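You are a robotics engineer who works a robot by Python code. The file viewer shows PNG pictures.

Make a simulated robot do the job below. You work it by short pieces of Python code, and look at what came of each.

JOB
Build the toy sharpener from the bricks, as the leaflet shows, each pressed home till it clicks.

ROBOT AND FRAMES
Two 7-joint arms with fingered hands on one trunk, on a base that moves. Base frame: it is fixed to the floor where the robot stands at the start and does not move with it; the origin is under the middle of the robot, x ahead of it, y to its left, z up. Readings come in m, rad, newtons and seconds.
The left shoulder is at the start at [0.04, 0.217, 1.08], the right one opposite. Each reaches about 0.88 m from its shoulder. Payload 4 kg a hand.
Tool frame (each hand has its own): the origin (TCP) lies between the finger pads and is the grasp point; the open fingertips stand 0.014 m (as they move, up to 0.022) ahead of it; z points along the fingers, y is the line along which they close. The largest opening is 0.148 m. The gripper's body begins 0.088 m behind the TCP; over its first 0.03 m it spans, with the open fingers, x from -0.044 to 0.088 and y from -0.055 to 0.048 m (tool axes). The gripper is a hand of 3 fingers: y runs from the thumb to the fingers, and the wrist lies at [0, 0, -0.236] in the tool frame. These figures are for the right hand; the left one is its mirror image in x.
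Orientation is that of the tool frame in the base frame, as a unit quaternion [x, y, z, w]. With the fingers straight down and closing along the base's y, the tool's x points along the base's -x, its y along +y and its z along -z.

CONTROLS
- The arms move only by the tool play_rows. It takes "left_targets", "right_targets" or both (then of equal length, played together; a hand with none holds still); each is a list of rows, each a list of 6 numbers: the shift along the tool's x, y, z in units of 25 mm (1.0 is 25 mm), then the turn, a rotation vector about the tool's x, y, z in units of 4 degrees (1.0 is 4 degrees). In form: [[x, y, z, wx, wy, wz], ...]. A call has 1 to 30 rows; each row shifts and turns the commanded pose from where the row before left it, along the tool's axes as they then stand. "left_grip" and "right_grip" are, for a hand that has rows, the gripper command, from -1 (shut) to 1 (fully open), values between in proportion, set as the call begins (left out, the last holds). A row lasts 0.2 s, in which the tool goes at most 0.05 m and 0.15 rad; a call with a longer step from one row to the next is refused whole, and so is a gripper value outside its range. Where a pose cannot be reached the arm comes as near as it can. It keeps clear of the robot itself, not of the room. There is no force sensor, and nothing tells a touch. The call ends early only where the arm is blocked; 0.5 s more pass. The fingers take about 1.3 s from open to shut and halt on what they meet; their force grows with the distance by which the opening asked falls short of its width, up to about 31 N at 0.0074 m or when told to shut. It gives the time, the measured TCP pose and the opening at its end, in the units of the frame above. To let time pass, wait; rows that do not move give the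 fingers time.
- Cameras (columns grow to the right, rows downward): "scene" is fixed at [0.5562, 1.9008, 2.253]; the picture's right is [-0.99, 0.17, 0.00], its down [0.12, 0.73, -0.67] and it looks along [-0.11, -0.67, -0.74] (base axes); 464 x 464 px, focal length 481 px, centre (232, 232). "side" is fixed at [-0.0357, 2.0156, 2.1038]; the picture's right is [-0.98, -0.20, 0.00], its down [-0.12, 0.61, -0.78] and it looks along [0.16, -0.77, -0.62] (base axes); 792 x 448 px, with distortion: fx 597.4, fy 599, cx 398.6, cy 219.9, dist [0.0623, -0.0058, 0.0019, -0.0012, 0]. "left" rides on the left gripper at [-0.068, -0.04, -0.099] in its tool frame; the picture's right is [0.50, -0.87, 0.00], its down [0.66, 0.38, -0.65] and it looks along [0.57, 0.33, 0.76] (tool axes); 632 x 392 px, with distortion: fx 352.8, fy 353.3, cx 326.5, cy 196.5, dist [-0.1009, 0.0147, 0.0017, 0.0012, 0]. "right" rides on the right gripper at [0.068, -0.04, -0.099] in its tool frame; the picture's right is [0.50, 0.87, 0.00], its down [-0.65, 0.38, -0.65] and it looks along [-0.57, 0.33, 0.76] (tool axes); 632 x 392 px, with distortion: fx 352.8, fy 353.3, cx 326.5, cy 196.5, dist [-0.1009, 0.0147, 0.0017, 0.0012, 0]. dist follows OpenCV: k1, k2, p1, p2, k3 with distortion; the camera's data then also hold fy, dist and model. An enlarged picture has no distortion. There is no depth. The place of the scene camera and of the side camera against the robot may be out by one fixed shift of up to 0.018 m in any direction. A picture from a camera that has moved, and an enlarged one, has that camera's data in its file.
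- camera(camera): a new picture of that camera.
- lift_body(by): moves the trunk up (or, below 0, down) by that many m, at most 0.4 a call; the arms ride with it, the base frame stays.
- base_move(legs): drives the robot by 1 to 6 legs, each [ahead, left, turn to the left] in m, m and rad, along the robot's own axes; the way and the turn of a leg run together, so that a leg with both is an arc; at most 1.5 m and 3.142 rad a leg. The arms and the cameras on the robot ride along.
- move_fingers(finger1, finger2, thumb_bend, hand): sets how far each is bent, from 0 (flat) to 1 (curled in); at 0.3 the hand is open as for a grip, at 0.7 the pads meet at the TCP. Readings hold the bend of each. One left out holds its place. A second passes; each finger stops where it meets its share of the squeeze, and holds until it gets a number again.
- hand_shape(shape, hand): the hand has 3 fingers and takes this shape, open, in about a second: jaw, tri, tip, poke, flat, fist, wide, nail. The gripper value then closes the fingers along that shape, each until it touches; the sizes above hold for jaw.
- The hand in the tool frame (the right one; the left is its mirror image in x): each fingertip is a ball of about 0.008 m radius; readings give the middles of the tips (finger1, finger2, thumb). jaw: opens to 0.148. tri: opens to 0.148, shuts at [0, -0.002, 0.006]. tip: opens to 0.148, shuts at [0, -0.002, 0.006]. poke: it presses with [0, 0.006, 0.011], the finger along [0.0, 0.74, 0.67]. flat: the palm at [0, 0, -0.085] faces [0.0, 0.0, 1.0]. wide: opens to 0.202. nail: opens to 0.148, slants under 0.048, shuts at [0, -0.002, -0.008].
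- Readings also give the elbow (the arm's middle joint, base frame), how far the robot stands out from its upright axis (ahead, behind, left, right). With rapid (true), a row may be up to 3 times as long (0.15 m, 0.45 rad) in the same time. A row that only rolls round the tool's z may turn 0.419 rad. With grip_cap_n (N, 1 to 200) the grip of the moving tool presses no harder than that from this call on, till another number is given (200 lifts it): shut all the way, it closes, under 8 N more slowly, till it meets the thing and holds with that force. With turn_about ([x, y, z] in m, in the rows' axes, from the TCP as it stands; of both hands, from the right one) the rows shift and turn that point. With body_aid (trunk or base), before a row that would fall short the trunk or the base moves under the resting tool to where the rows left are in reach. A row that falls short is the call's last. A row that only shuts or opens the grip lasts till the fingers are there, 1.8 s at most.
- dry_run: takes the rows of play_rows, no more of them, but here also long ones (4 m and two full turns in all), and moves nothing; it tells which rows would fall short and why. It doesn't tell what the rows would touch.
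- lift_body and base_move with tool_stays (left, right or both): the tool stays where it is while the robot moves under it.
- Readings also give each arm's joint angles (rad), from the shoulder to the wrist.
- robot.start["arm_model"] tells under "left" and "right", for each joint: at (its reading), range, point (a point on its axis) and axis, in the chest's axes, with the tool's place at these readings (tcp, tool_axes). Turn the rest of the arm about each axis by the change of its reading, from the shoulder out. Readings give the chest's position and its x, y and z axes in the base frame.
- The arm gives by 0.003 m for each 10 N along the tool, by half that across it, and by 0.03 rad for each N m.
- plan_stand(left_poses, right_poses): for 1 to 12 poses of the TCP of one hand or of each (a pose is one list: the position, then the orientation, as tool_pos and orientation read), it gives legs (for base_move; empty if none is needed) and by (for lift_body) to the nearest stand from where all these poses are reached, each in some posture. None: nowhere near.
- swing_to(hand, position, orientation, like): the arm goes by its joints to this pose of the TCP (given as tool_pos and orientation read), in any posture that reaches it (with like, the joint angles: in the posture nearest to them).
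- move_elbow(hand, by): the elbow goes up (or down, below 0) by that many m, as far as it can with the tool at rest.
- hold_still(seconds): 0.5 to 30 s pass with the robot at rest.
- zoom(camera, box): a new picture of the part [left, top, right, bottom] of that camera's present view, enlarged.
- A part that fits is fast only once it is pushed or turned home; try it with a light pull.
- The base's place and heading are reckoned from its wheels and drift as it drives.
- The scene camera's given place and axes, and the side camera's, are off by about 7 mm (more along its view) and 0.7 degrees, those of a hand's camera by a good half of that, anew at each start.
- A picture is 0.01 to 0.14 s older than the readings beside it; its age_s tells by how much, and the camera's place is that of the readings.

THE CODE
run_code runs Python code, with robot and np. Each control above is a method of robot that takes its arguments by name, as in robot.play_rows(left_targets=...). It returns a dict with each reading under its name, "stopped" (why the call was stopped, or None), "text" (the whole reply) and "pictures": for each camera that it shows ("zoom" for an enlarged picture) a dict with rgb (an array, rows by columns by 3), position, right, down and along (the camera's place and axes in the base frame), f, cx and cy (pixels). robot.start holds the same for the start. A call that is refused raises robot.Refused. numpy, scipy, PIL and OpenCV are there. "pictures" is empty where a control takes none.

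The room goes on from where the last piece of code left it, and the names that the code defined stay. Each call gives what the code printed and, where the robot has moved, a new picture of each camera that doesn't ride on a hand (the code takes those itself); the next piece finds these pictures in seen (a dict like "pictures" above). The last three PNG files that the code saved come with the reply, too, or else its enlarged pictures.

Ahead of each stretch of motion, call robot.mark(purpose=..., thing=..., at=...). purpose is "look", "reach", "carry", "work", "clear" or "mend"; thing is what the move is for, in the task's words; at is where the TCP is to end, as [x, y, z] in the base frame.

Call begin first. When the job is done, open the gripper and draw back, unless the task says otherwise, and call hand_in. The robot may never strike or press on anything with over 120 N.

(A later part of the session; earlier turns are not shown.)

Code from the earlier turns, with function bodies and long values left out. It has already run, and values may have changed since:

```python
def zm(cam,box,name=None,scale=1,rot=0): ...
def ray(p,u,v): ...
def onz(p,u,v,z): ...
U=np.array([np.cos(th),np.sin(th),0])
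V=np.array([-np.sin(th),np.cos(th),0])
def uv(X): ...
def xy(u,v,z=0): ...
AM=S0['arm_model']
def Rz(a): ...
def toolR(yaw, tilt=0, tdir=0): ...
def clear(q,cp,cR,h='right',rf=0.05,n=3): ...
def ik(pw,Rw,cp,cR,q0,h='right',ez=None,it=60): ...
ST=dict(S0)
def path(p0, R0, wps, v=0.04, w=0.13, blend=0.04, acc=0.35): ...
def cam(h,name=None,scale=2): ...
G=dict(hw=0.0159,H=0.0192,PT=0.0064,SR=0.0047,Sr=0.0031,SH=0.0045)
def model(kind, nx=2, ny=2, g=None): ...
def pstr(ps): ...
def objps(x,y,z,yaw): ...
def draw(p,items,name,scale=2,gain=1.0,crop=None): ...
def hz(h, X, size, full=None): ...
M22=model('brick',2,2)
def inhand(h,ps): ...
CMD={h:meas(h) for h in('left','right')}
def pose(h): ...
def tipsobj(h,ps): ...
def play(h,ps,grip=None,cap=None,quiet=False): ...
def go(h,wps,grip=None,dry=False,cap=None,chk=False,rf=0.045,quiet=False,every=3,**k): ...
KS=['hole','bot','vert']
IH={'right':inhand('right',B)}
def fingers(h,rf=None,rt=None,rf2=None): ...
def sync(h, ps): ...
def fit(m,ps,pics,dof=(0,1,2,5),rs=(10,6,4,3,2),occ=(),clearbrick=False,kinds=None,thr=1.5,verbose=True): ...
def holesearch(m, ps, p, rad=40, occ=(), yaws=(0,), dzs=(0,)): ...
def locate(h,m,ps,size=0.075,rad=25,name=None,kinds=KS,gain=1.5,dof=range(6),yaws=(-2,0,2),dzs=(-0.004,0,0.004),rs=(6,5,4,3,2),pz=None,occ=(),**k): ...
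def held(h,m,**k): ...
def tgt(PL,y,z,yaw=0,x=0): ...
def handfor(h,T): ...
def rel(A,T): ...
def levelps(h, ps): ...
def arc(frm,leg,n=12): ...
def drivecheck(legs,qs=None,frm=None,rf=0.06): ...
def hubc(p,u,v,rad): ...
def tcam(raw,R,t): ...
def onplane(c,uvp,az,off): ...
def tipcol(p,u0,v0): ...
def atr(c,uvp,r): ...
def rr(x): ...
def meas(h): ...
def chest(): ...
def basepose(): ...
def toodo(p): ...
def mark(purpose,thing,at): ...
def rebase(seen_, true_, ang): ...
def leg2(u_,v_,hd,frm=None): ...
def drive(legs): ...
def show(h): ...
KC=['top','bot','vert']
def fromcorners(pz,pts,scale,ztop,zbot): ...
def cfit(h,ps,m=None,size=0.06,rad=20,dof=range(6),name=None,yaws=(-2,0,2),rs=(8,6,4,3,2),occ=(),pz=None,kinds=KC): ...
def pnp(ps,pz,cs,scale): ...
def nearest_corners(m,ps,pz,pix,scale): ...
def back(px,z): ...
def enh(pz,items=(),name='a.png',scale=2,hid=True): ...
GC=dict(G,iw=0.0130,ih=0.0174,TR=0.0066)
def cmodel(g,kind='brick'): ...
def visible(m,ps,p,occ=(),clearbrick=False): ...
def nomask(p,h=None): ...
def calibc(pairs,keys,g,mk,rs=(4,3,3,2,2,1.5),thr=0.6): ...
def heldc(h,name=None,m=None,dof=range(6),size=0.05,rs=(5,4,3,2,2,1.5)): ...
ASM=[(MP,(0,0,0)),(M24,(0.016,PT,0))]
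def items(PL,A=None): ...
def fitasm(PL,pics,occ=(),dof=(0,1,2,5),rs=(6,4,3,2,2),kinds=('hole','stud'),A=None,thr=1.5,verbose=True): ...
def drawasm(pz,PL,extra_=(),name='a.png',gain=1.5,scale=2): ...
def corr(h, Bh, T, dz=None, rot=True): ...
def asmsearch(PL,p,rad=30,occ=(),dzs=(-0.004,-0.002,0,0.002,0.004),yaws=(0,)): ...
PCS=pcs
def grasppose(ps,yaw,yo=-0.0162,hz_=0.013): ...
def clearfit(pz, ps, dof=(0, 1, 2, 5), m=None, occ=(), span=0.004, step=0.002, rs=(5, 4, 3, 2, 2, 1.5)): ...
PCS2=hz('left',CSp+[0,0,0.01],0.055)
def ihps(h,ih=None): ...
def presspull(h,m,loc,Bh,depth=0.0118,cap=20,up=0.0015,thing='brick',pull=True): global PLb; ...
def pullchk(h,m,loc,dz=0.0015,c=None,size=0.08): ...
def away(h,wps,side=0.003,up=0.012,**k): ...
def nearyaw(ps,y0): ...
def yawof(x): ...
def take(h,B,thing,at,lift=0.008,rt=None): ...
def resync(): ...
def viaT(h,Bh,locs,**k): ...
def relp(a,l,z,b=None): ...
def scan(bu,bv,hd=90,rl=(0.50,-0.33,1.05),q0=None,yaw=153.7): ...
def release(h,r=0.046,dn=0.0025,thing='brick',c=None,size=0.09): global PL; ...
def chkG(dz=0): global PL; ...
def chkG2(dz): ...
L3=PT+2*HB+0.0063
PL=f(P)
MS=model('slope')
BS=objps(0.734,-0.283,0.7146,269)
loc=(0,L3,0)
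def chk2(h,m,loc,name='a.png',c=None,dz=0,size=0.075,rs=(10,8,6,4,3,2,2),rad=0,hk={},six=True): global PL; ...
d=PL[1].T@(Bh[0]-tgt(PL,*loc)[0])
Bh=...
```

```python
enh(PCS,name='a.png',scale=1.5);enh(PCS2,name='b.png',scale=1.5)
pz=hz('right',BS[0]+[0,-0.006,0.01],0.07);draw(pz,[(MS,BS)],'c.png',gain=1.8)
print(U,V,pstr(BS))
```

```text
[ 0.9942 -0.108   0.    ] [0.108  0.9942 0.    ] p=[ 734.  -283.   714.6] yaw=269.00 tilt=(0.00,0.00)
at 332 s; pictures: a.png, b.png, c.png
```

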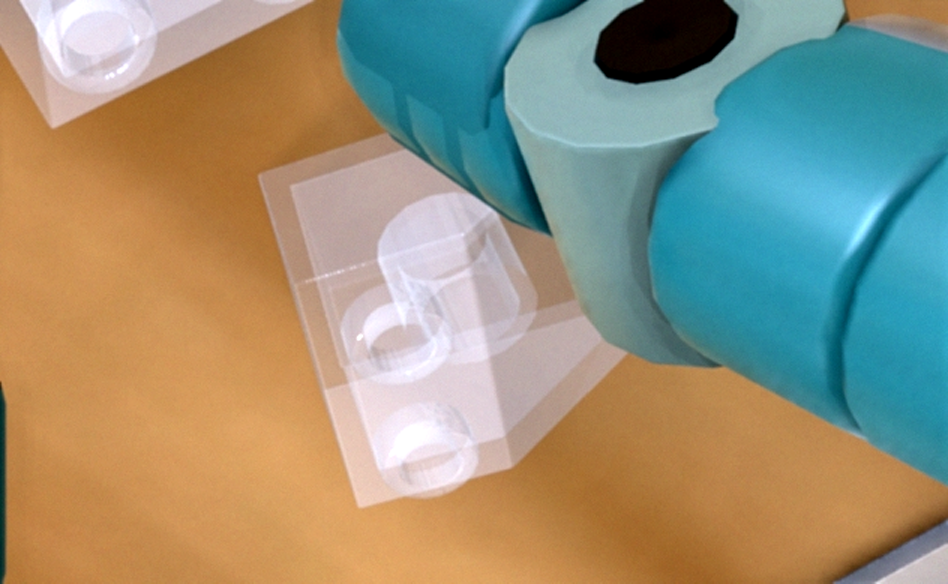

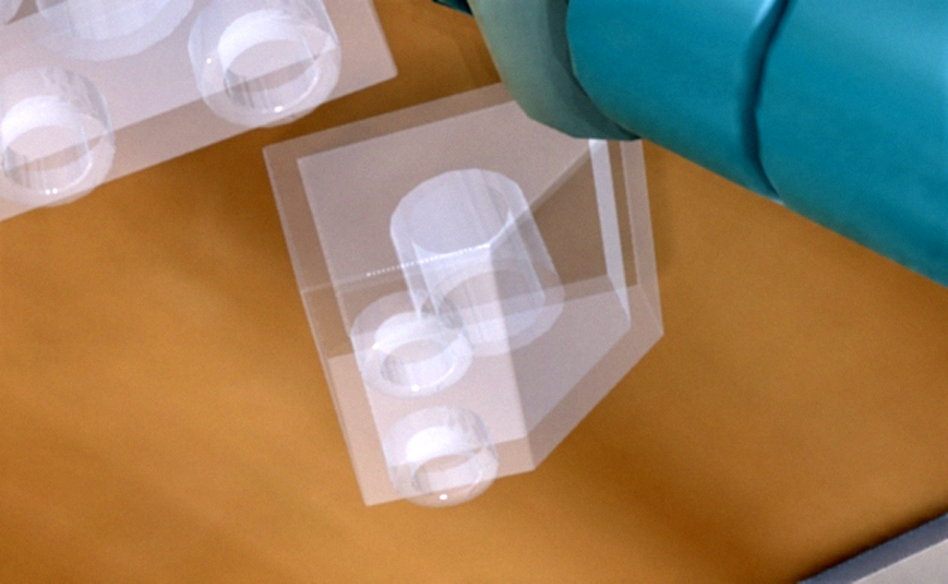

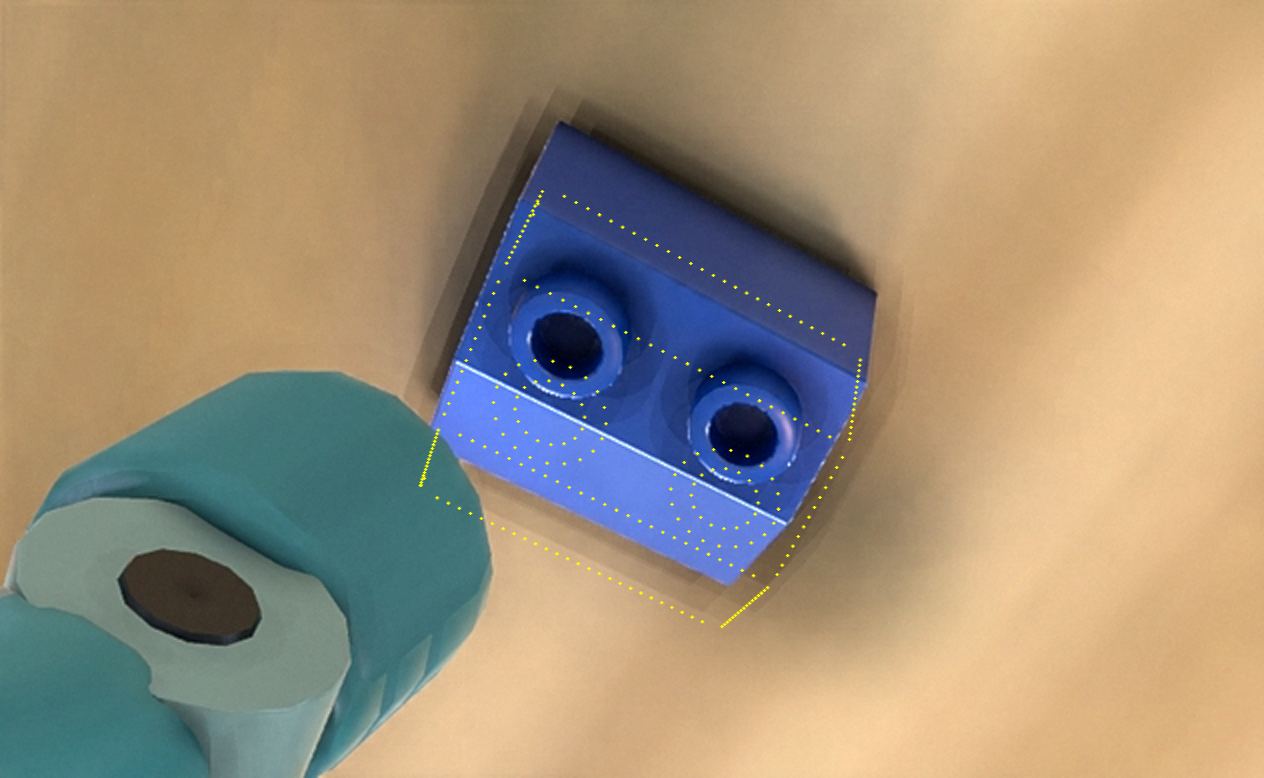

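```python
B=holesearch(MS,levelps('right',BS),pz,60,(),(-2,0,2),(-0.004,0,0.004))
B=fit(MS,B,[pz],rs=(6,4),kinds=['hole'])
B=fit(MS,B,[pz],rs=(6,5,4,3,2),kinds=KS,dof=(0,1,2,5))
print(KS,KC)
res=[]
for lip in (0.002,0.003,0.004,0.005,0.006):
  for sy in (-0.001,0,0.0005,0.001):
    m=model('slope',g=dict(G,lip=lip,sy=sy));b=fit(m,B,[pz],rs=(4,3,2),dof=(0,1,2,5),verbose=False);res.append((fit.score,lip,sy,fit.txt,pstr(b)))
for r in sorted(res)[::-1][:6]:print(r)
_,lip,sy,*_=max(res);m=model('slope',g=dict(G,lip=lip,sy=sy));b=fit(m,B,[pz],rs=(4,3,2),dof=(0,1,2,5));draw(pz,[(m,b)],'c.png',gain=1.8)
```

```text
fit n=32 med=0.13 in=1.00 p=[ 735.05 -288.7   713.3 ] yaw=268.88 tilt=(-0.56,0.26)
fit n=91 med=0.30 in=0.97 p=[ 735.09 -288.23  712.45] yaw=268.79 tilt=(-0.56,0.26)
['hole', 'bot', 'vert'] ['top', 'bot', 'vert']
(162, 0.002, 0, 'fit n=237 med=0.52 in=0.83 ', 'p=[ 735.17 -288.41  712.8 ] yaw=268.50 tilt=(-0.56,0.26)')
(159, 0.002, 0.001, 'fit n=215 med=0.41 in=0.86 ', 'p=[ 735.18 -288.47  712.99] yaw=268.51 tilt=(-0.56,0.26)')
(158, 0.003, 0, 'fit n=234 med=0.52 in=0.86 ', 'p=[ 735.15 -288.45  712.87] yaw=268.61 tilt=(-0.56,0.26)')
(158, 0.003, -0.001, 'fit n=209 med=0.44 in=0.90 ', 'p=[ 735.14 -288.47  713.01] yaw=268.68 tilt=(-0.56,0.26)')
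(158, 0.002, -0.001, 'fit n=210 med=0.43 in=0.90 ', 'p=[ 735.15 -288.48  713.02] yaw=268.61 tilt=(-0.56,0.26)')
(157, 0.003, 0.001, 'fit n=212 med=0.44 in=0.87 ', 'p=[ 735.17 -288.46  712.98] yaw=268.58 tilt=(-0.56,0.26)')
fit n=237 med=0.52 in=0.83 p=[ 735.17 -288.41  712.8 ] yaw=268.50 tilt=(-0.56,0.26)
at 332 s; pictures: c.png
```

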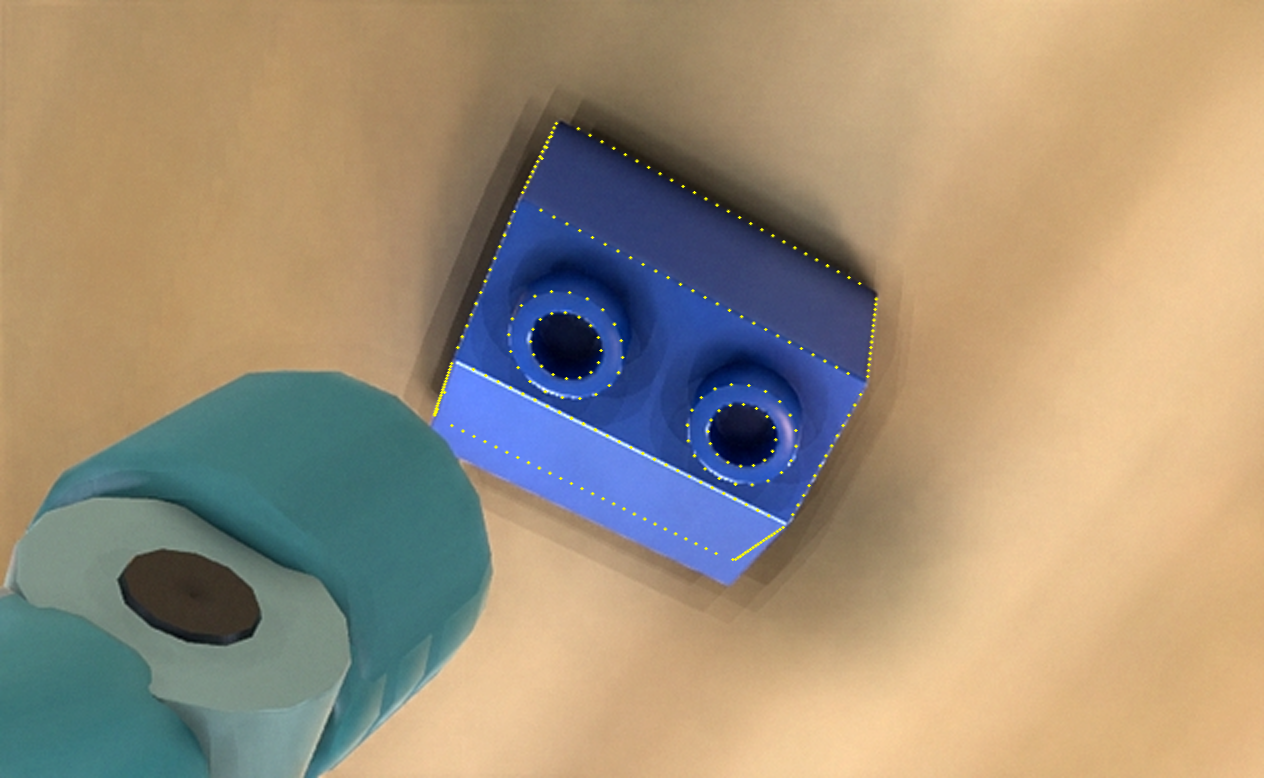

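```python
res=[]
for lip in (0.005,0.0055,0.006,0.0065,0.007,0.0075,0.008,0.009):
    m=model('slope',g=dict(G,lip=lip,sy=0));b=fit(m,B,[pz],rs=(4,3,2),dof=(0,1,2,5),verbose=False);res.append((fit.score,lip,fit.txt,pstr(b)));print(res[-1])
q=onz(pz,600/2,524/2,0.72)
# height at which the low edge's pixels fall on the front plane
for px in ((470,462),(600,523),(728,583)):
    o,d=ray(pz,px[0]/2,px[1]/2);ol=B[1].T@(o-B[0]);dl=B[1].T@d;t=(-0.01577-ol[1])/dl[1];print((ol+dl*t)*1000)
_,lip,*_=max(res);m=model('slope',g=dict(G,lip=lip,sy=0));b=fit(m,B,[pz],rs=(4,3,2),dof=(0,1,2,5));draw(pz,[(m,b)],'c.png',gain=1.8)
```

```text
(144, 0.005, 'fit n=239 med=0.53 in=0.82 ', 'p=[ 735.1  -288.71  713.37] yaw=268.91 tilt=(-0.56,0.26)')
(149, 0.0055, 'fit n=237 med=0.53 in=0.84 ', 'p=[ 735.09 -288.69  713.33] yaw=268.95 tilt=(-0.56,0.26)')
(153, 0.006, 'fit n=256 med=0.57 in=0.79 ', 'p=[ 735.09 -288.67  713.34] yaw=268.95 tilt=(-0.56,0.26)')
(169, 0.0065, 'fit n=259 med=0.53 in=0.85 ', 'p=[ 735.11 -288.6   713.26] yaw=268.86 tilt=(-0.56,0.26)')
(180, 0.007, 'fit n=259 med=0.48 in=0.91 ', 'p=[ 735.1  -288.41  712.74] yaw=268.83 tilt=(-0.56,0.26)')
(164, 0.0075, 'fit n=259 med=0.53 in=0.84 ', 'p=[ 735.09 -288.25  712.31] yaw=268.80 tilt=(-0.56,0.26)')
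(154, 0.008, 'fit n=237 med=0.56 in=0.87 ', 'p=[ 735.12 -288.22  712.38] yaw=268.56 tilt=(-0.56,0.26)')
(147, 0.009, 'fit n=255 med=0.60 in=0.75 ', 'p=[ 735.17 -288.29  712.57] yaw=268.42 tilt=(-0.56,0.27)')
[-11.3071 -15.77     6.6356]
[  1.9281 -15.77     6.5353]
[ 15.6025 -15.77     6.4208]
fit n=259 med=0.48 in=0.91 p=[ 735.1  -288.41  712.74] yaw=268.83 tilt=(-0.56,0.26)
at 332 s; pictures: c.png
```

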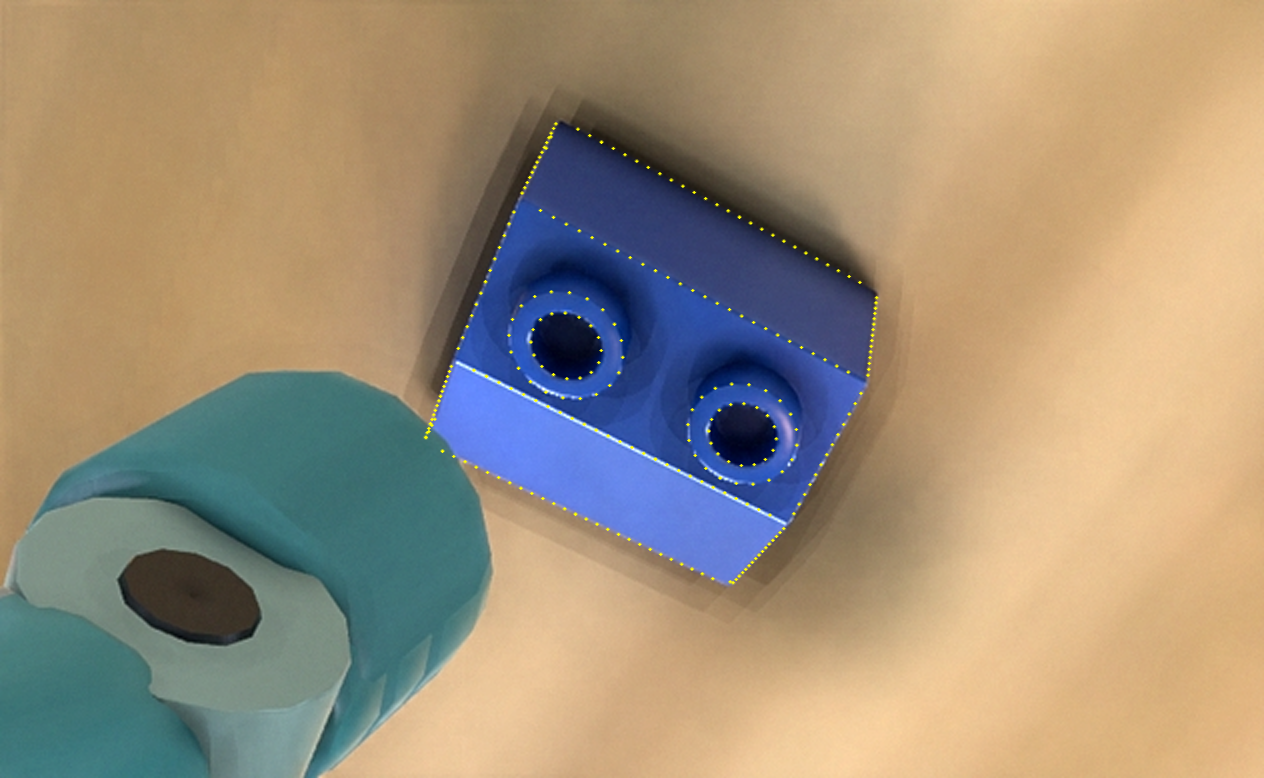

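```python
G['lip']=0.0068;G['sy']=0.0;MS=model('slope');BS=b
import copy
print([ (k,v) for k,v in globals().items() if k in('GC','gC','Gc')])
cp,cR=chest();q0=np.array(ST['left_joint angles']);print(q0,uv(cp),ST['left_elbow'])
CSp=np.r_[xy(1.003,0.137)[:2],0.7143]
print(CSp)
for yaw in (238,):
  for tilt in (0,-10,10,-20,20):
    R=toolR(yaw,tilt,148)
    for hh in (0.06,0.0):
        p=CSp-R[:,1]*-0.0162+[0,0,0.016+hh]
        q,e,el=ik(p,R,cp,cR,q0,'left',it=200);print(yaw,tilt,hh,q.round(2),round(e,4),uv(el).round(3),clear(q,cp,cR,'left',(0.0085,0.046),4))
```

```text
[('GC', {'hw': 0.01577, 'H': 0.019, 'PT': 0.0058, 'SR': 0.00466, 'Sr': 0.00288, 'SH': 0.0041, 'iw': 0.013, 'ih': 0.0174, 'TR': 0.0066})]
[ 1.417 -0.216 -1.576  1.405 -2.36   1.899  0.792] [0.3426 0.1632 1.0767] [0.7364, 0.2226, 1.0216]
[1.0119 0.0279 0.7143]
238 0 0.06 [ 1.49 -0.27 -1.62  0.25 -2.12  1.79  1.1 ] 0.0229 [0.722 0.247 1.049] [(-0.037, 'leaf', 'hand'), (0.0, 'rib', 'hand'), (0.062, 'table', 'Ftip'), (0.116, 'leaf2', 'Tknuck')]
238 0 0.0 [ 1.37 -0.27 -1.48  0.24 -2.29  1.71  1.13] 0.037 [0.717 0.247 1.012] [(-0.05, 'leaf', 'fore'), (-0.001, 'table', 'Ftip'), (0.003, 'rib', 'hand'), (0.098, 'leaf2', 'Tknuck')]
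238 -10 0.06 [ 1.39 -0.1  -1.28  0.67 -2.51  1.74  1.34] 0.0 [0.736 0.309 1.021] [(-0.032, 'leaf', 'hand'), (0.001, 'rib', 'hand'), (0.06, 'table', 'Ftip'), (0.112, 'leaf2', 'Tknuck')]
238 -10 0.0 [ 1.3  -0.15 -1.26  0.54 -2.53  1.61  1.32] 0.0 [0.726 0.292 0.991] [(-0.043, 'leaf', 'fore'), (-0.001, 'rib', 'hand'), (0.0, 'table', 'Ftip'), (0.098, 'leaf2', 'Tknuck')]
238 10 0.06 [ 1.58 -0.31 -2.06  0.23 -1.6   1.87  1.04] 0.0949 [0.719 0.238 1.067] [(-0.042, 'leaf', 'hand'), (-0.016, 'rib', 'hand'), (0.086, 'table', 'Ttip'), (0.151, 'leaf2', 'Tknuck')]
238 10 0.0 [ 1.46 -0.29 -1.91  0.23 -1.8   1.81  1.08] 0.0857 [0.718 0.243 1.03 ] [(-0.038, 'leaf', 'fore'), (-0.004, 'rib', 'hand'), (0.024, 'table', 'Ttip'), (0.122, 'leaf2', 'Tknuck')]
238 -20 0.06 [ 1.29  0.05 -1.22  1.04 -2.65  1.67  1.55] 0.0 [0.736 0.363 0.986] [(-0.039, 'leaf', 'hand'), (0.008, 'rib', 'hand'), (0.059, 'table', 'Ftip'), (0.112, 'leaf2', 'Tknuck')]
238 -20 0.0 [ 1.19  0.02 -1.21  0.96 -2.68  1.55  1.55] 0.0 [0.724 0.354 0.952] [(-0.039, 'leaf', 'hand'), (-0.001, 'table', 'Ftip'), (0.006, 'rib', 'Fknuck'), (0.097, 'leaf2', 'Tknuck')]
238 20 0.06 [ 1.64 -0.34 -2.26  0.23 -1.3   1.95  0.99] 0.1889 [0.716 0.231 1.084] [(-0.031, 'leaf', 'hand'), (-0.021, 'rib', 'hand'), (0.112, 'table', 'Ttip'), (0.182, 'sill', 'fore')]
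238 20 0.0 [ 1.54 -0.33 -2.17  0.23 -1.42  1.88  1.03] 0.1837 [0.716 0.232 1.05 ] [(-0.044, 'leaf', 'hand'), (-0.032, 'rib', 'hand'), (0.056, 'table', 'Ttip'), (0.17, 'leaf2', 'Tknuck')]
at 332 s; pictures: none, as the robot has not moved
```

```python
CSp=np.array([1.003,0.137,0.7143]);print(uv(CSp))
for yaw in (238,):
  for tilt in (0,-5,-10,5):
    R=toolR(yaw,tilt,148)
    for hh in (0.06,0.0):
        p=CSp-R[:,1]*-0.0162+[0,0,0.016+hh]
        q,e,el=ik(p,R,cp,cR,q0,'left',it=200);print(yaw,tilt,hh,q.round(2),round(e,4),uv(el).round(3),clear(q,cp,cR,'left',(0.0085,0.046),4))
print(np.array(AM['left']['range']))
zm('side',[215,165,275,210],'a.png',1.5);zm('scene',[52,175,102,225],'b.png',1.5)
```

```text
[0.9823 0.2445 0.7143]
238 0 0.06 [ 1.42  0.12 -1.39  0.82 -2.42  1.93  1.2 ] 0.0 [0.744 0.387 1.028] [(0.024, 'leaf', 'hand'), (0.06, 'leaf2', 'Ttip'), (0.061, 'table', 'Ftip'), (0.098, 'rib', 'hand')]
238 0 0.0 [ 1.32  0.08 -1.37  0.73 -2.44  1.82  1.2 ] 0.0 [0.738 0.375 0.994] [(0.001, 'table', 'Ftip'), (0.015, 'leaf', 'fore'), (0.033, 'leaf2', 'Ttip'), (0.098, 'rib', 'hand')]
238 -5 0.06 [ 1.38  0.2  -1.33  1.   -2.47  1.88  1.31] 0.0 [0.74  0.416 1.016] [(0.025, 'leaf', 'hand'), (0.06, 'leaf2', 'Ttip'), (0.061, 'table', 'Ftip'), (0.102, 'rib', 'hand')]
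238 -5 0.0 [ 1.28  0.17 -1.32  0.93 -2.49  1.77  1.32] 0.0 [0.733 0.406 0.98 ] [(0.001, 'table', 'Ftip'), (0.025, 'leaf', 'fore'), (0.032, 'leaf2', 'Ttip'), (0.102, 'rib', 'hand')]
238 -10 0.06 [ 1.33  0.26 -1.28  1.14 -2.52  1.83  1.4 ] 0.0 [0.735 0.438 1.002] [(0.027, 'leaf', 'hand'), (0.06, 'leaf2', 'Ttip'), (0.06, 'table', 'Ftip'), (0.105, 'rib', 'Fknuck')]
238 -10 0.0 [ 1.23  0.23 -1.27  1.08 -2.55  1.72  1.41] 0.0 [0.727 0.43  0.967] [(0.0, 'table', 'Ftip'), (0.032, 'leaf2', 'Ttip'), (0.036, 'leaf', 'fore'), (0.104, 'rib', 'Fknuck')]
238 5 0.06 [ 1.46  0.01 -1.46  0.56 -2.37  1.98  1.04] 0.0 [0.744 0.346 1.04 ] [(0.019, 'leaf', 'hand'), (0.061, 'leaf2', 'Ttip'), (0.061, 'table', 'Ftip'), (0.095, 'rib', 'hand')]
238 5 0.0 [ 1.36 -0.07 -1.43  0.39 -2.38  1.85  1.01] 0.0 [0.736 0.32  1.008] [(0.001, 'table', 'Ftip'), (0.01, 'leaf', 'fore'), (0.033, 'leaf2', 'Ttip'), (0.094, 'rib', 'hand')]
[[-1.1519  2.9671]
 [-0.4014  2.5656]
 [-2.5656  2.5656]
 [ 0.0349  2.5133]
 [-2.8623  2.8623]
 [-2.8623  2.8623]
 [-3.002   3.002 ]]
at 332 s; pictures: a.png, b.png
```

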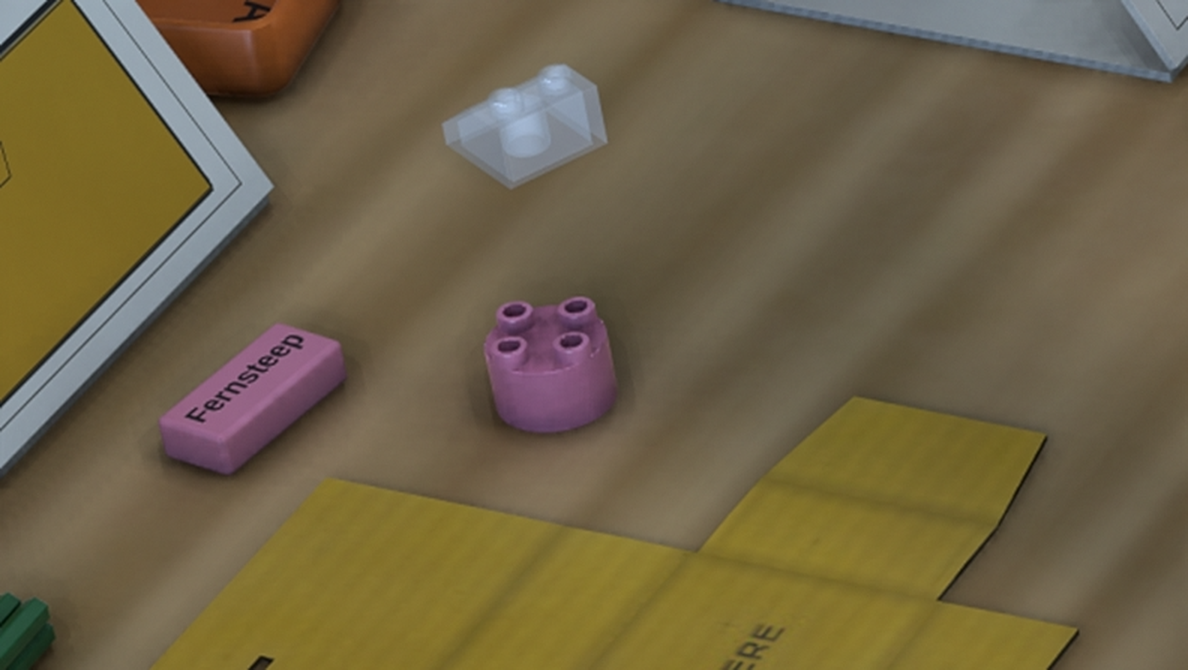

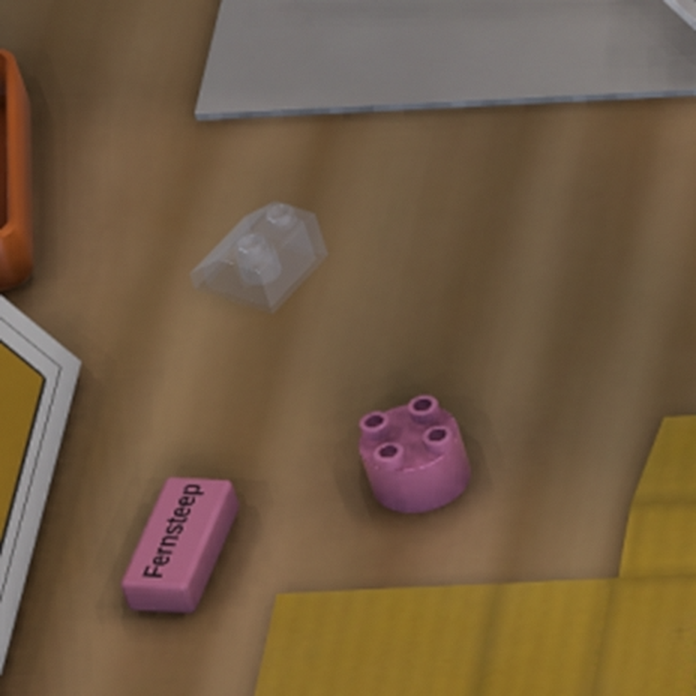

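```python
def X3(u,v,z): return np.r_[(U*u+V*v)[:2],z]
p0,R0=pose('left');Rg=toolR(238,-5,148);pg=CSp+Rg[:,1]*0.0162+[0,0,0.016]
hov=pg+[0,0,0.048]
wl=[(p0+[0,0,0.045],R0),(X3(0.755,0.16,0.835),toolR(185)),(X3(0.82,0.285,0.82),toolR(215,-3,148)),(X3(0.93,0.265,0.80),Rg),(hov,Rg)]
go('left',wl,dry=True,chk=True,rf=0.046,every=2,v=0.04,blend=0.04)
```

```text
0 [ 0.746 -0.018  0.795] [ 1.44 -0.22 -1.56  1.39 -2.34  1.91  0.77] 0.0 [0.73 0.27 1.03] [(0.059, 'leaf', 'Ttip'), (0.065, 'table', 'Ftip'), (0.094, 'rib', 'cam')]
2 [0.748 0.014 0.828] [ 1.49 -0.13 -1.52  1.51 -2.32  1.98  0.84] 0.0 [0.74 0.3  1.05] [(0.073, 'leaf', 'Ttip'), (0.098, 'table', 'Ftip'), (0.1, 'rib', 'Ttip')]
4 [0.751 0.089 0.832] [ 1.47  0.07 -1.49  1.73 -2.34  2.03  1.01] 0.0 [0.75 0.37 1.05] [(0.071, 'leaf', 'Ttip'), (0.072, 'rib', 'Ttip'), (0.102, 'table', 'Ftip')]
6 [0.76  0.162 0.833] [ 1.46  0.26 -1.45  1.87 -2.36  2.07  1.13] 0.0 [0.74 0.44 1.04] [(0.066, 'leaf', 'Ttip'), (0.104, 'table', 'Ftip'), (0.108, 'rib', 'Ttip')]
8 [0.787 0.222 0.828] [ 1.42  0.43 -1.42  1.9  -2.39  2.07  1.23] 0.0 [0.72 0.5  1.03] [(0.081, 'leaf', 'Ftip'), (0.097, 'table', 'Ftip'), (0.118, 'rib', 'Fdist')]
10 [0.821 0.274 0.82 ] [ 1.39  0.54 -1.38  1.85 -2.42  2.05  1.31] 0.0 [0.71 0.54 1.02] [(0.064, 'leaf', 'Fdist'), (0.089, 'table', 'Ftip'), (0.134, 'rib', 'Fdist')]
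12 [0.882 0.274 0.809] [ 1.36  0.48 -1.35  1.59 -2.46  2.01  1.38] 0.0 [0.72 0.51 1.01] [(0.039, 'leaf', 'Fknuck'), (0.077, 'table', 'Ftip'), (0.122, 'rib', 'Fknuck')]
14 [0.946 0.252 0.792] [ 1.35  0.32 -1.32  1.24 -2.49  1.93  1.38] 0.0 [0.73 0.46 1.01] [(0.041, 'leaf', 'hand'), (0.059, 'table', 'Ftip'), (0.085, 'leaf2', 'Ttip')]
16 [0.975 0.23  0.778] [ 1.35  0.19 -1.32  0.99 -2.48  1.87  1.31] 0.0 [0.74 0.41 1.01] [(0.027, 'leaf', 'hand'), (0.046, 'table', 'Ftip'), (0.054, 'leaf2', 'Ttip')]
worst (0.027, 'leaf', 'hand', 16)
17 rows; every row is in reach
at 332 s; pictures: scene, side
```

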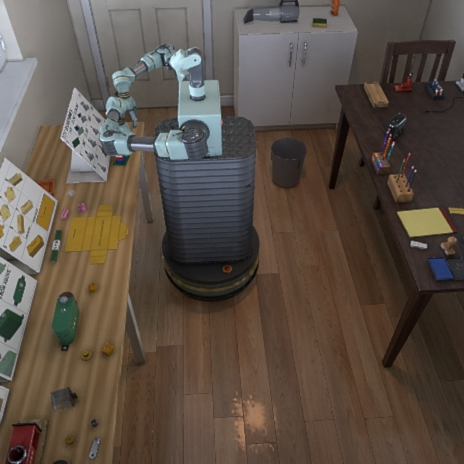

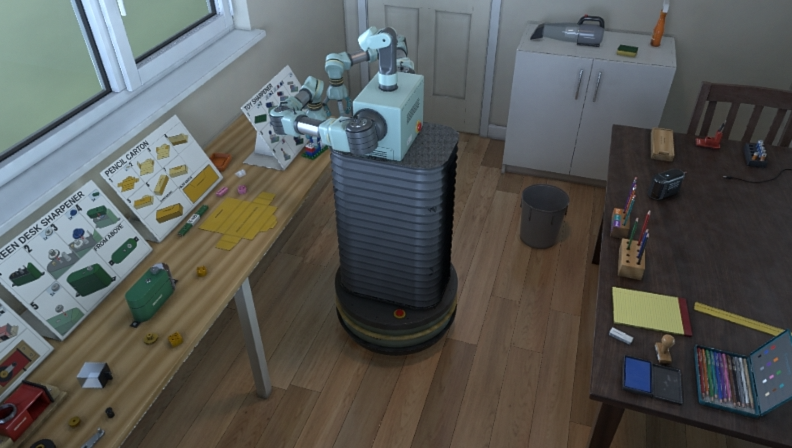

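```python
mark('reach','clear slope brick',hov)
go('left',wl,v=0.04,blend=0.04)
cp,cR=chest();print(clear(np.array(ST['left_joint angles']),cp,cR,'left',0.046,4))
MCS=cmodel(GC|{'lip':0.0068,'sy':0.0},'slope')
CS=objps(1.003,0.137,0.7143,148)
pz=nomask(hz('left',CS[0]+[0,0,0.01],0.075));enh(pz,[(MCS,CS)],'a.png',2)
cam('left','b.png',2);
zm('side',[298,128,338,163],'c.png',1.5);
```

```text
left uv [0.977 0.232 0.78 ] yaw 237.9 meas-cmd [1.9 1.6 1.5] [ 0.3   0.17 -0.12] w 0.0764 q [ 1.35  0.2  -1.33  1.02 -2.49  1.87  1.32] elb [0.74 0.42 1.01] t 335.5
[(0.026, 'leaf', 'hand'), (0.051, 'table', 'Ftip'), (0.058, 'leaf2', 'Ttip'), (0.088, 'rib', 'Fknuck')]
at 336 s; pictures: scene, side, a.png, b.png, c.png
```

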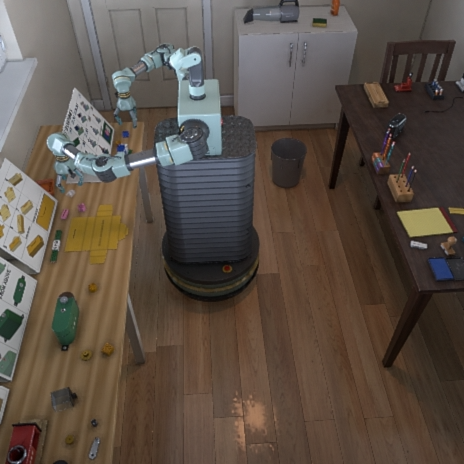

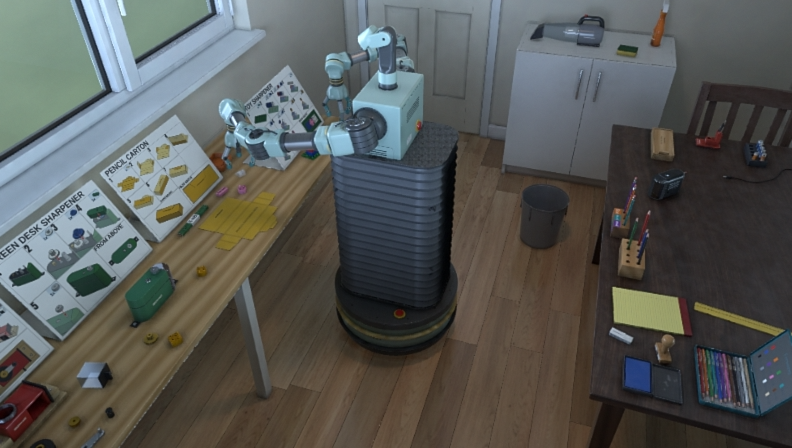

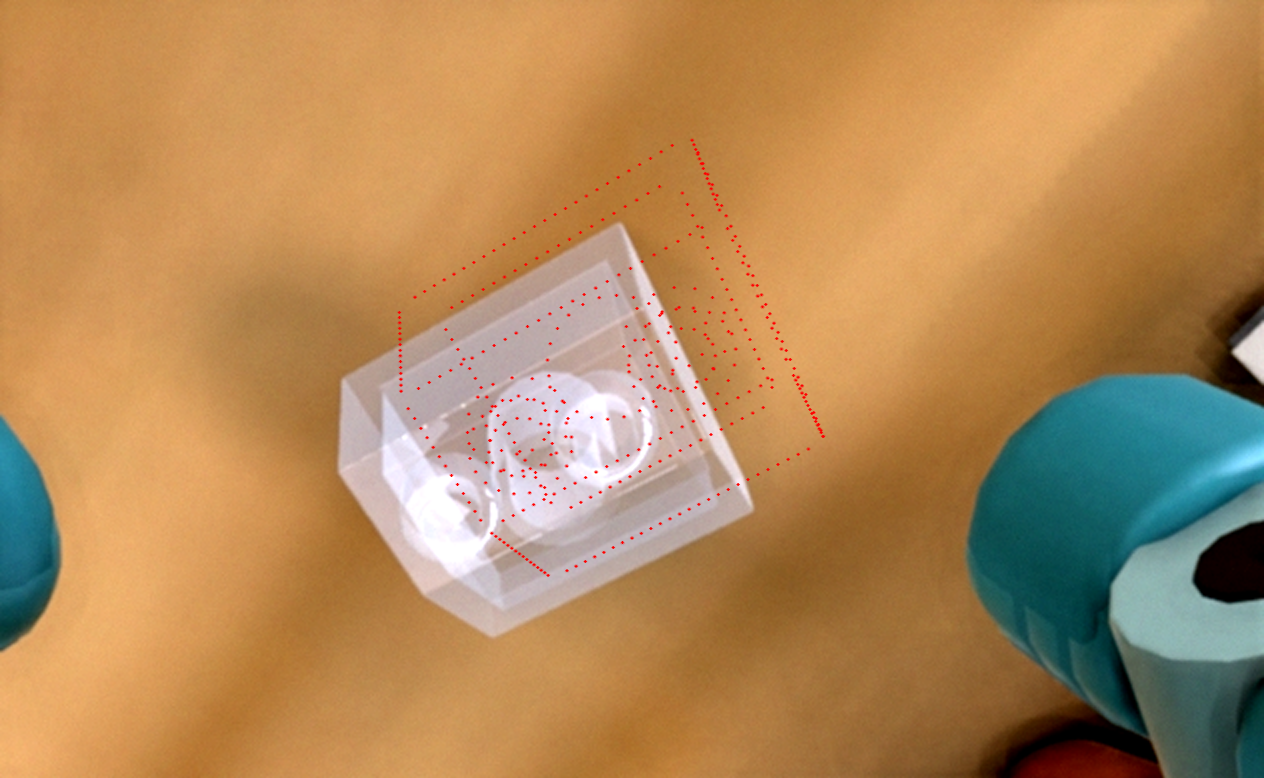

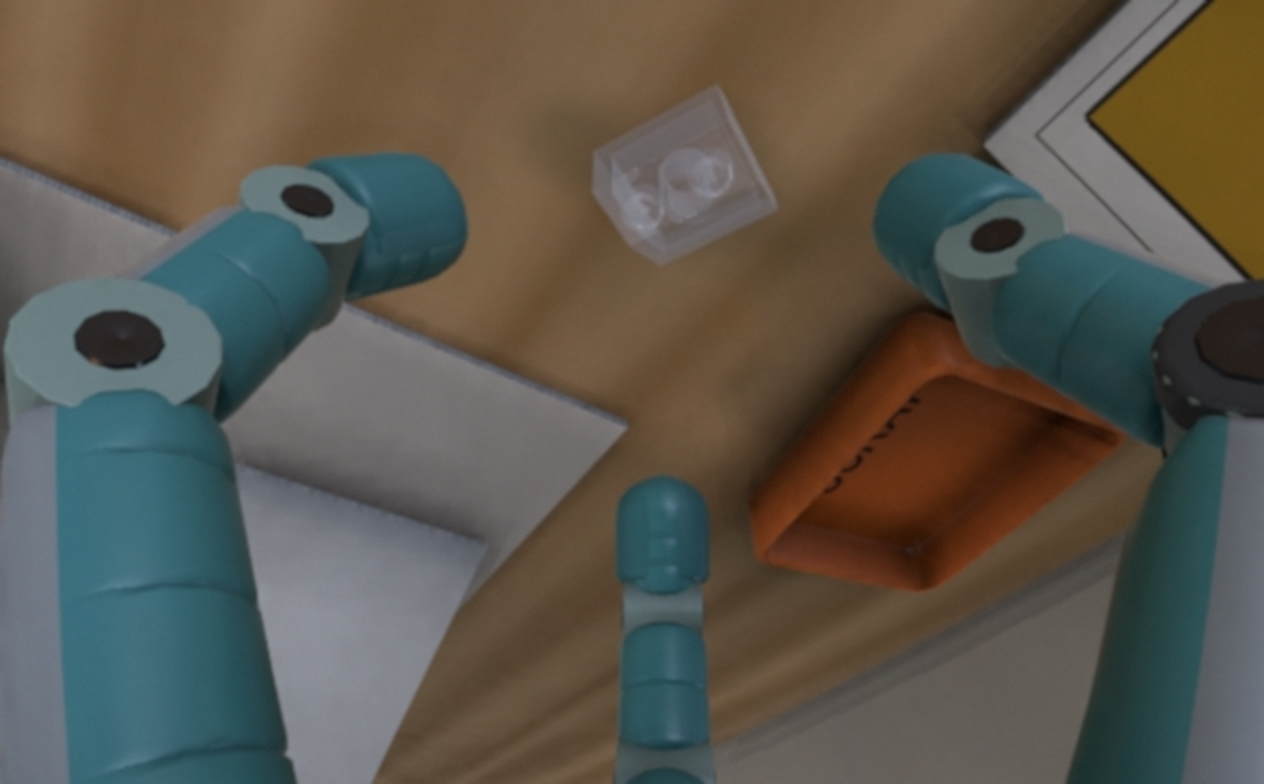

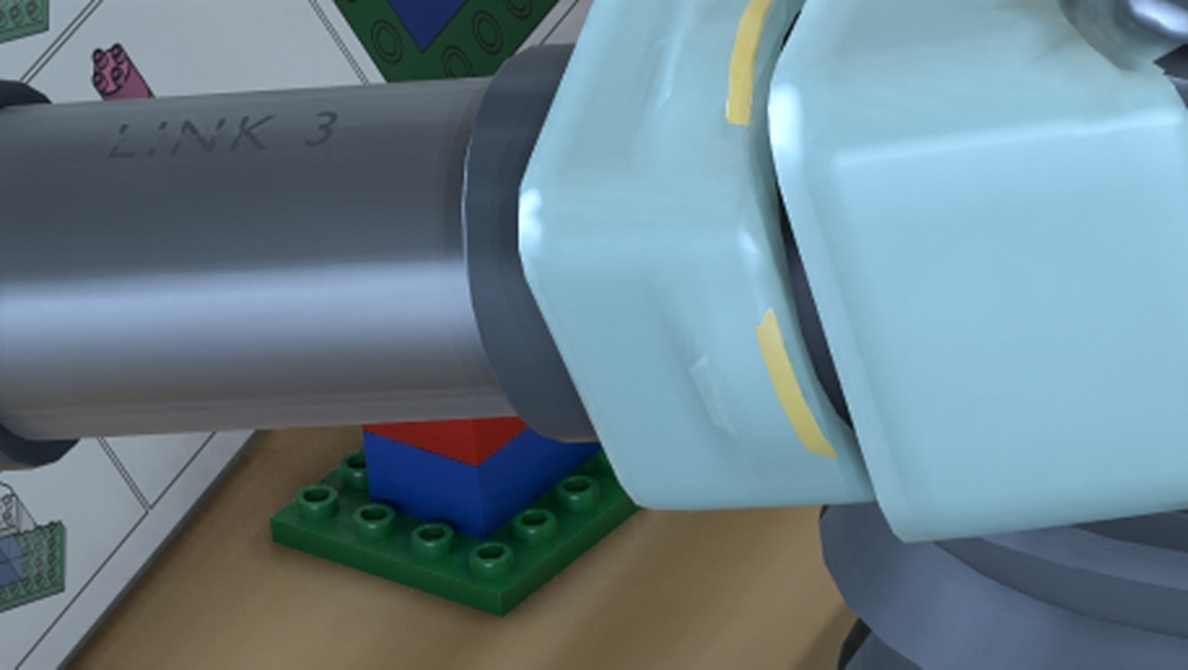

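```python
h='right'
BS=locate(h,MS,levelps(h,BS),size=0.07,rad=10,dof=(0,1,2,5),kinds=None)
g,gR=grasppose(BS,nearyaw(BS,179),yo=-0.0162,hz_=0.0115);g=g+BS[1][:,1]*0.001
print(uv(g),yawof(gR),uv(pose(h)[0]))
mark('reach','blue slope brick',g)
fingers(h,0.0085,None)
go(h,[(g+[0,0,0.03],gR),(g+[0,0,0.014],gR)],v=0.014,blend=0.008)
BS=locate(h,MS,levelps(h,BS),size=0.06,rad=10,dof=(0,1,2,5),kinds=None,name='a.png');print(tipsobj(h,BS))
```

```text
fit n=258 med=0.39 in=0.84 p=[ 735.17 -288.34  713.05] yaw=268.80 tilt=(-0.56,0.26)
[ 0.746  -0.2097  0.7306] 178.7985839432119 [ 0.7321 -0.2235  0.7906]
t 336.6 w 0.038 [0.68, 0.68, 0.49] [[10.5, 5.8, 6.7], [-10.3, 6.0, 6.7], [0.1, -45.8, 6.2]] []
right uv [ 0.744 -0.209  0.747] yaw 178.7 meas-cmd [-1.6  0.9  2.9] [ 0.26  0.56 -0.14] w 0.037 q [ 1.39  1.18 -1.66  1.98 -2.22  1.63  0.22] elb [ 0.53 -0.38  1.05] t 338.4
fit n=277 med=0.33 in=0.85 p=[ 735.16 -288.7   712.59] yaw=268.63 tilt=(-0.56,0.26)
[[ 20.9   9.8  26.4]
 [ 20.3  -6.9  26.6]
 [-29.9   0.8  25.5]]
at 338 s; pictures: scene, side, a.png
```

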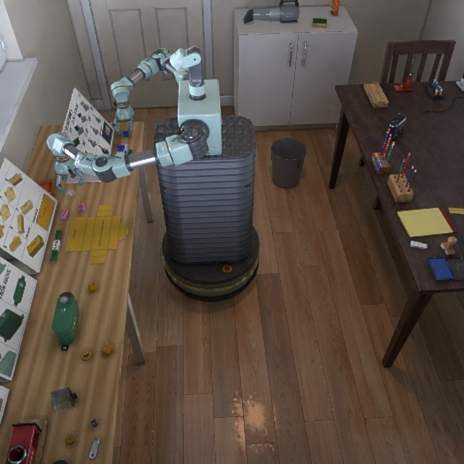

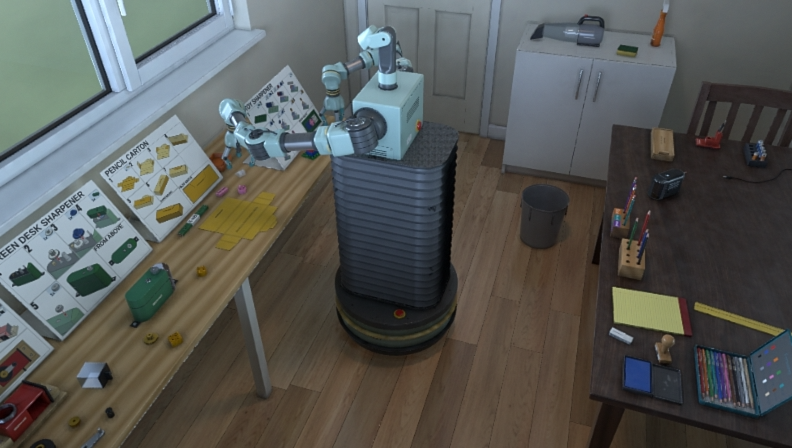

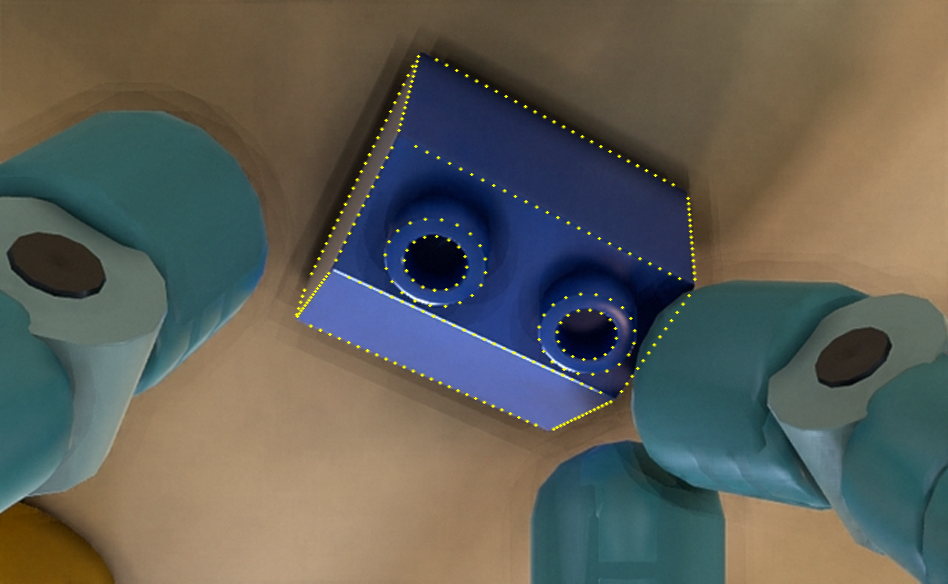

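```python
g,gR=grasppose(BS,nearyaw(BS,179),yo=-0.0164,hz_=0.0108);g=g+BS[1][:,1]*0.0008
go(h,[(g,gR)],v=0.012)
B=locate(h,MS,BS,size=0.055,rad=6,dof=(0,1,2,5),kinds=None);print(tipsobj(h,B))
Tb=tgt(PL,0.032,L3,180)
take(h,B,'blue slope brick',Tb[0]+[0,0,0.017])
Bh=held(h,MS,size=0.055,rad=8,name='a.png',kinds=None)
```

```text
right uv [ 0.744 -0.208  0.733] yaw 178.7 meas-cmd [-1.1  2.4  3.5] [0.26 0.56 0.03] w 0.037 q [ 1.35  1.17 -1.66  1.96 -2.23  1.59  0.24] elb [ 0.53 -0.38  1.04] t 339.4
fit n=268 med=0.31 in=0.88 p=[ 736.94 -289.29  712.77] yaw=269.83 tilt=(-0.56,0.25)
[[ 23.3   8.8  11.1]
 [ 22.2  -7.9  11.3]
 [-27.7   1.   10.1]]
t 340.6 w 0.0277 [0.68, 0.68, 0.55] [[8.6, 8.1, 8.1], [-8.9, 6.7, 6.3], [-0.2, -34.7, 6.2]] []
fit n=211 med=0.22 in=0.88 p=[ 733.77 -288.07  721.99] yaw=266.84 tilt=(0.02,-1.60)
  in hand p=[ -1.39 -14.99  15.4 ] yaw=1.78 tilt=(1.59,-0.06) tips [[20.7, 7.9, 11.0], [20.4, -4.6, 11.1], [-22.4, 0.6, 10.2]]
at 342 s; pictures: scene, side, a.png
```

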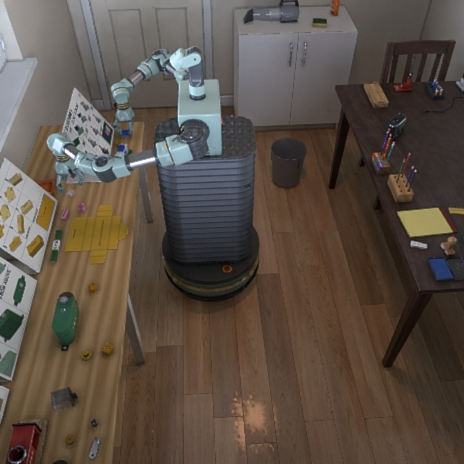

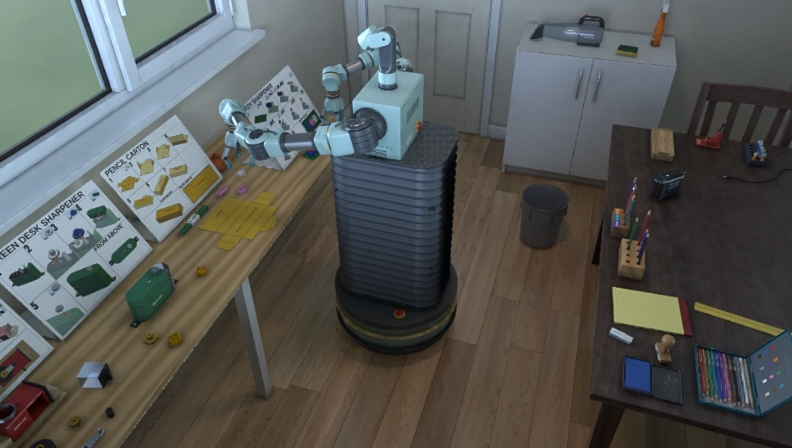

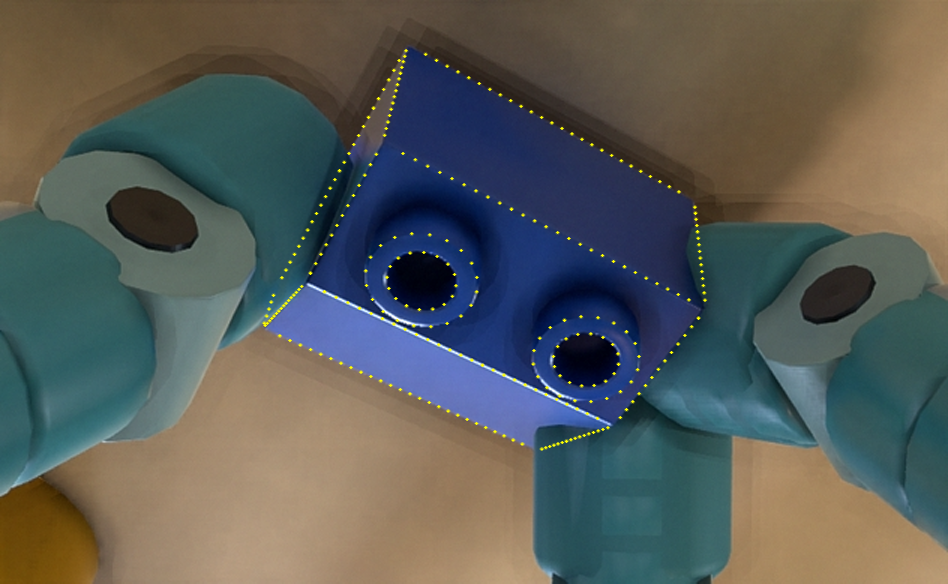

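```python
PLr=(PL[0]*[1,1,0]+[0.0015,0.0030,0.7135],Rz(np.radians(yawof(PL)-90)))
p0,R0=pose(h)
gh,Rh=handfor(h,tgt(PLr,0.036,L3+0.031,180))
wl=[(np.r_[p0[:2]+[0,0.01],0.80],R0),(np.r_[gh[:2]*0.4+p0[:2]*0.6,gh[2]+0.012],toolR(171)),(gh,Rh)]
ps=path(p0,R0,wl,v=0.035,blend=0.025)
for p,R in ps:
    b=(p+R@IH[h][0]);print((PLr[1].T@(b-PLr[0])*1000).round(0),end=' ')
go(h,wl,dry=True,chk=True,rf=(0.0085,0.036),every=4,v=0.035,blend=0.025)
```

```text
[  40. -182.   19.] [  39. -179.   41.] [  36. -169.   67.] [  32. -145.   80.] [  28. -115.   88.] [ 23. -86.  92.] [ 17. -56.  90.] [ 11. -26.  87.] [ 6.  4. 84.] [ 2. 25. 82.] [-0. 36. 82.] 0 [ 0.746 -0.208  0.748] [ 1.38  1.17 -1.66  1.96 -2.23  1.63  0.23] 0.0 [ 0.54 -0.38  1.05] [(0.019, 'table', 'Ftip'), (0.043, 'leaf', 'Tknuck'), (0.05, 'rib', 'Tknuck')]
4 [ 0.748 -0.139  0.817] [ 1.51  1.05 -1.6   2.08 -2.22  1.84  0.45] 0.0 [ 0.58 -0.36  1.07] [(0.075, 'leaf', 'Tknuck'), (0.081, 'rib', 'Tknuck'), (0.088, 'table', 'Ftip')]
8 [ 0.753 -0.015  0.813] [ 1.47  0.72 -1.56  2.09 -2.29  1.93  0.88] 0.0 [ 0.67 -0.27  1.05] [(0.07, 'leaf', 'Tknuck'), (0.084, 'table', 'Ftip'), (0.117, 'rib', 'Tdist')]
10 [0.754 0.018 0.81 ] [ 1.46  0.62 -1.55  2.06 -2.31  1.96  0.97] 0.0 [ 0.68 -0.25  1.05] [(0.067, 'leaf', 'Tknuck'), (0.081, 'table', 'Ftip'), (0.093, 'rib', 'Ttip')]
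worst (0.043, 'leaf', 'Tknuck', 0)
11 rows; every row is in reach
at 342 s; pictures: scene, side
```

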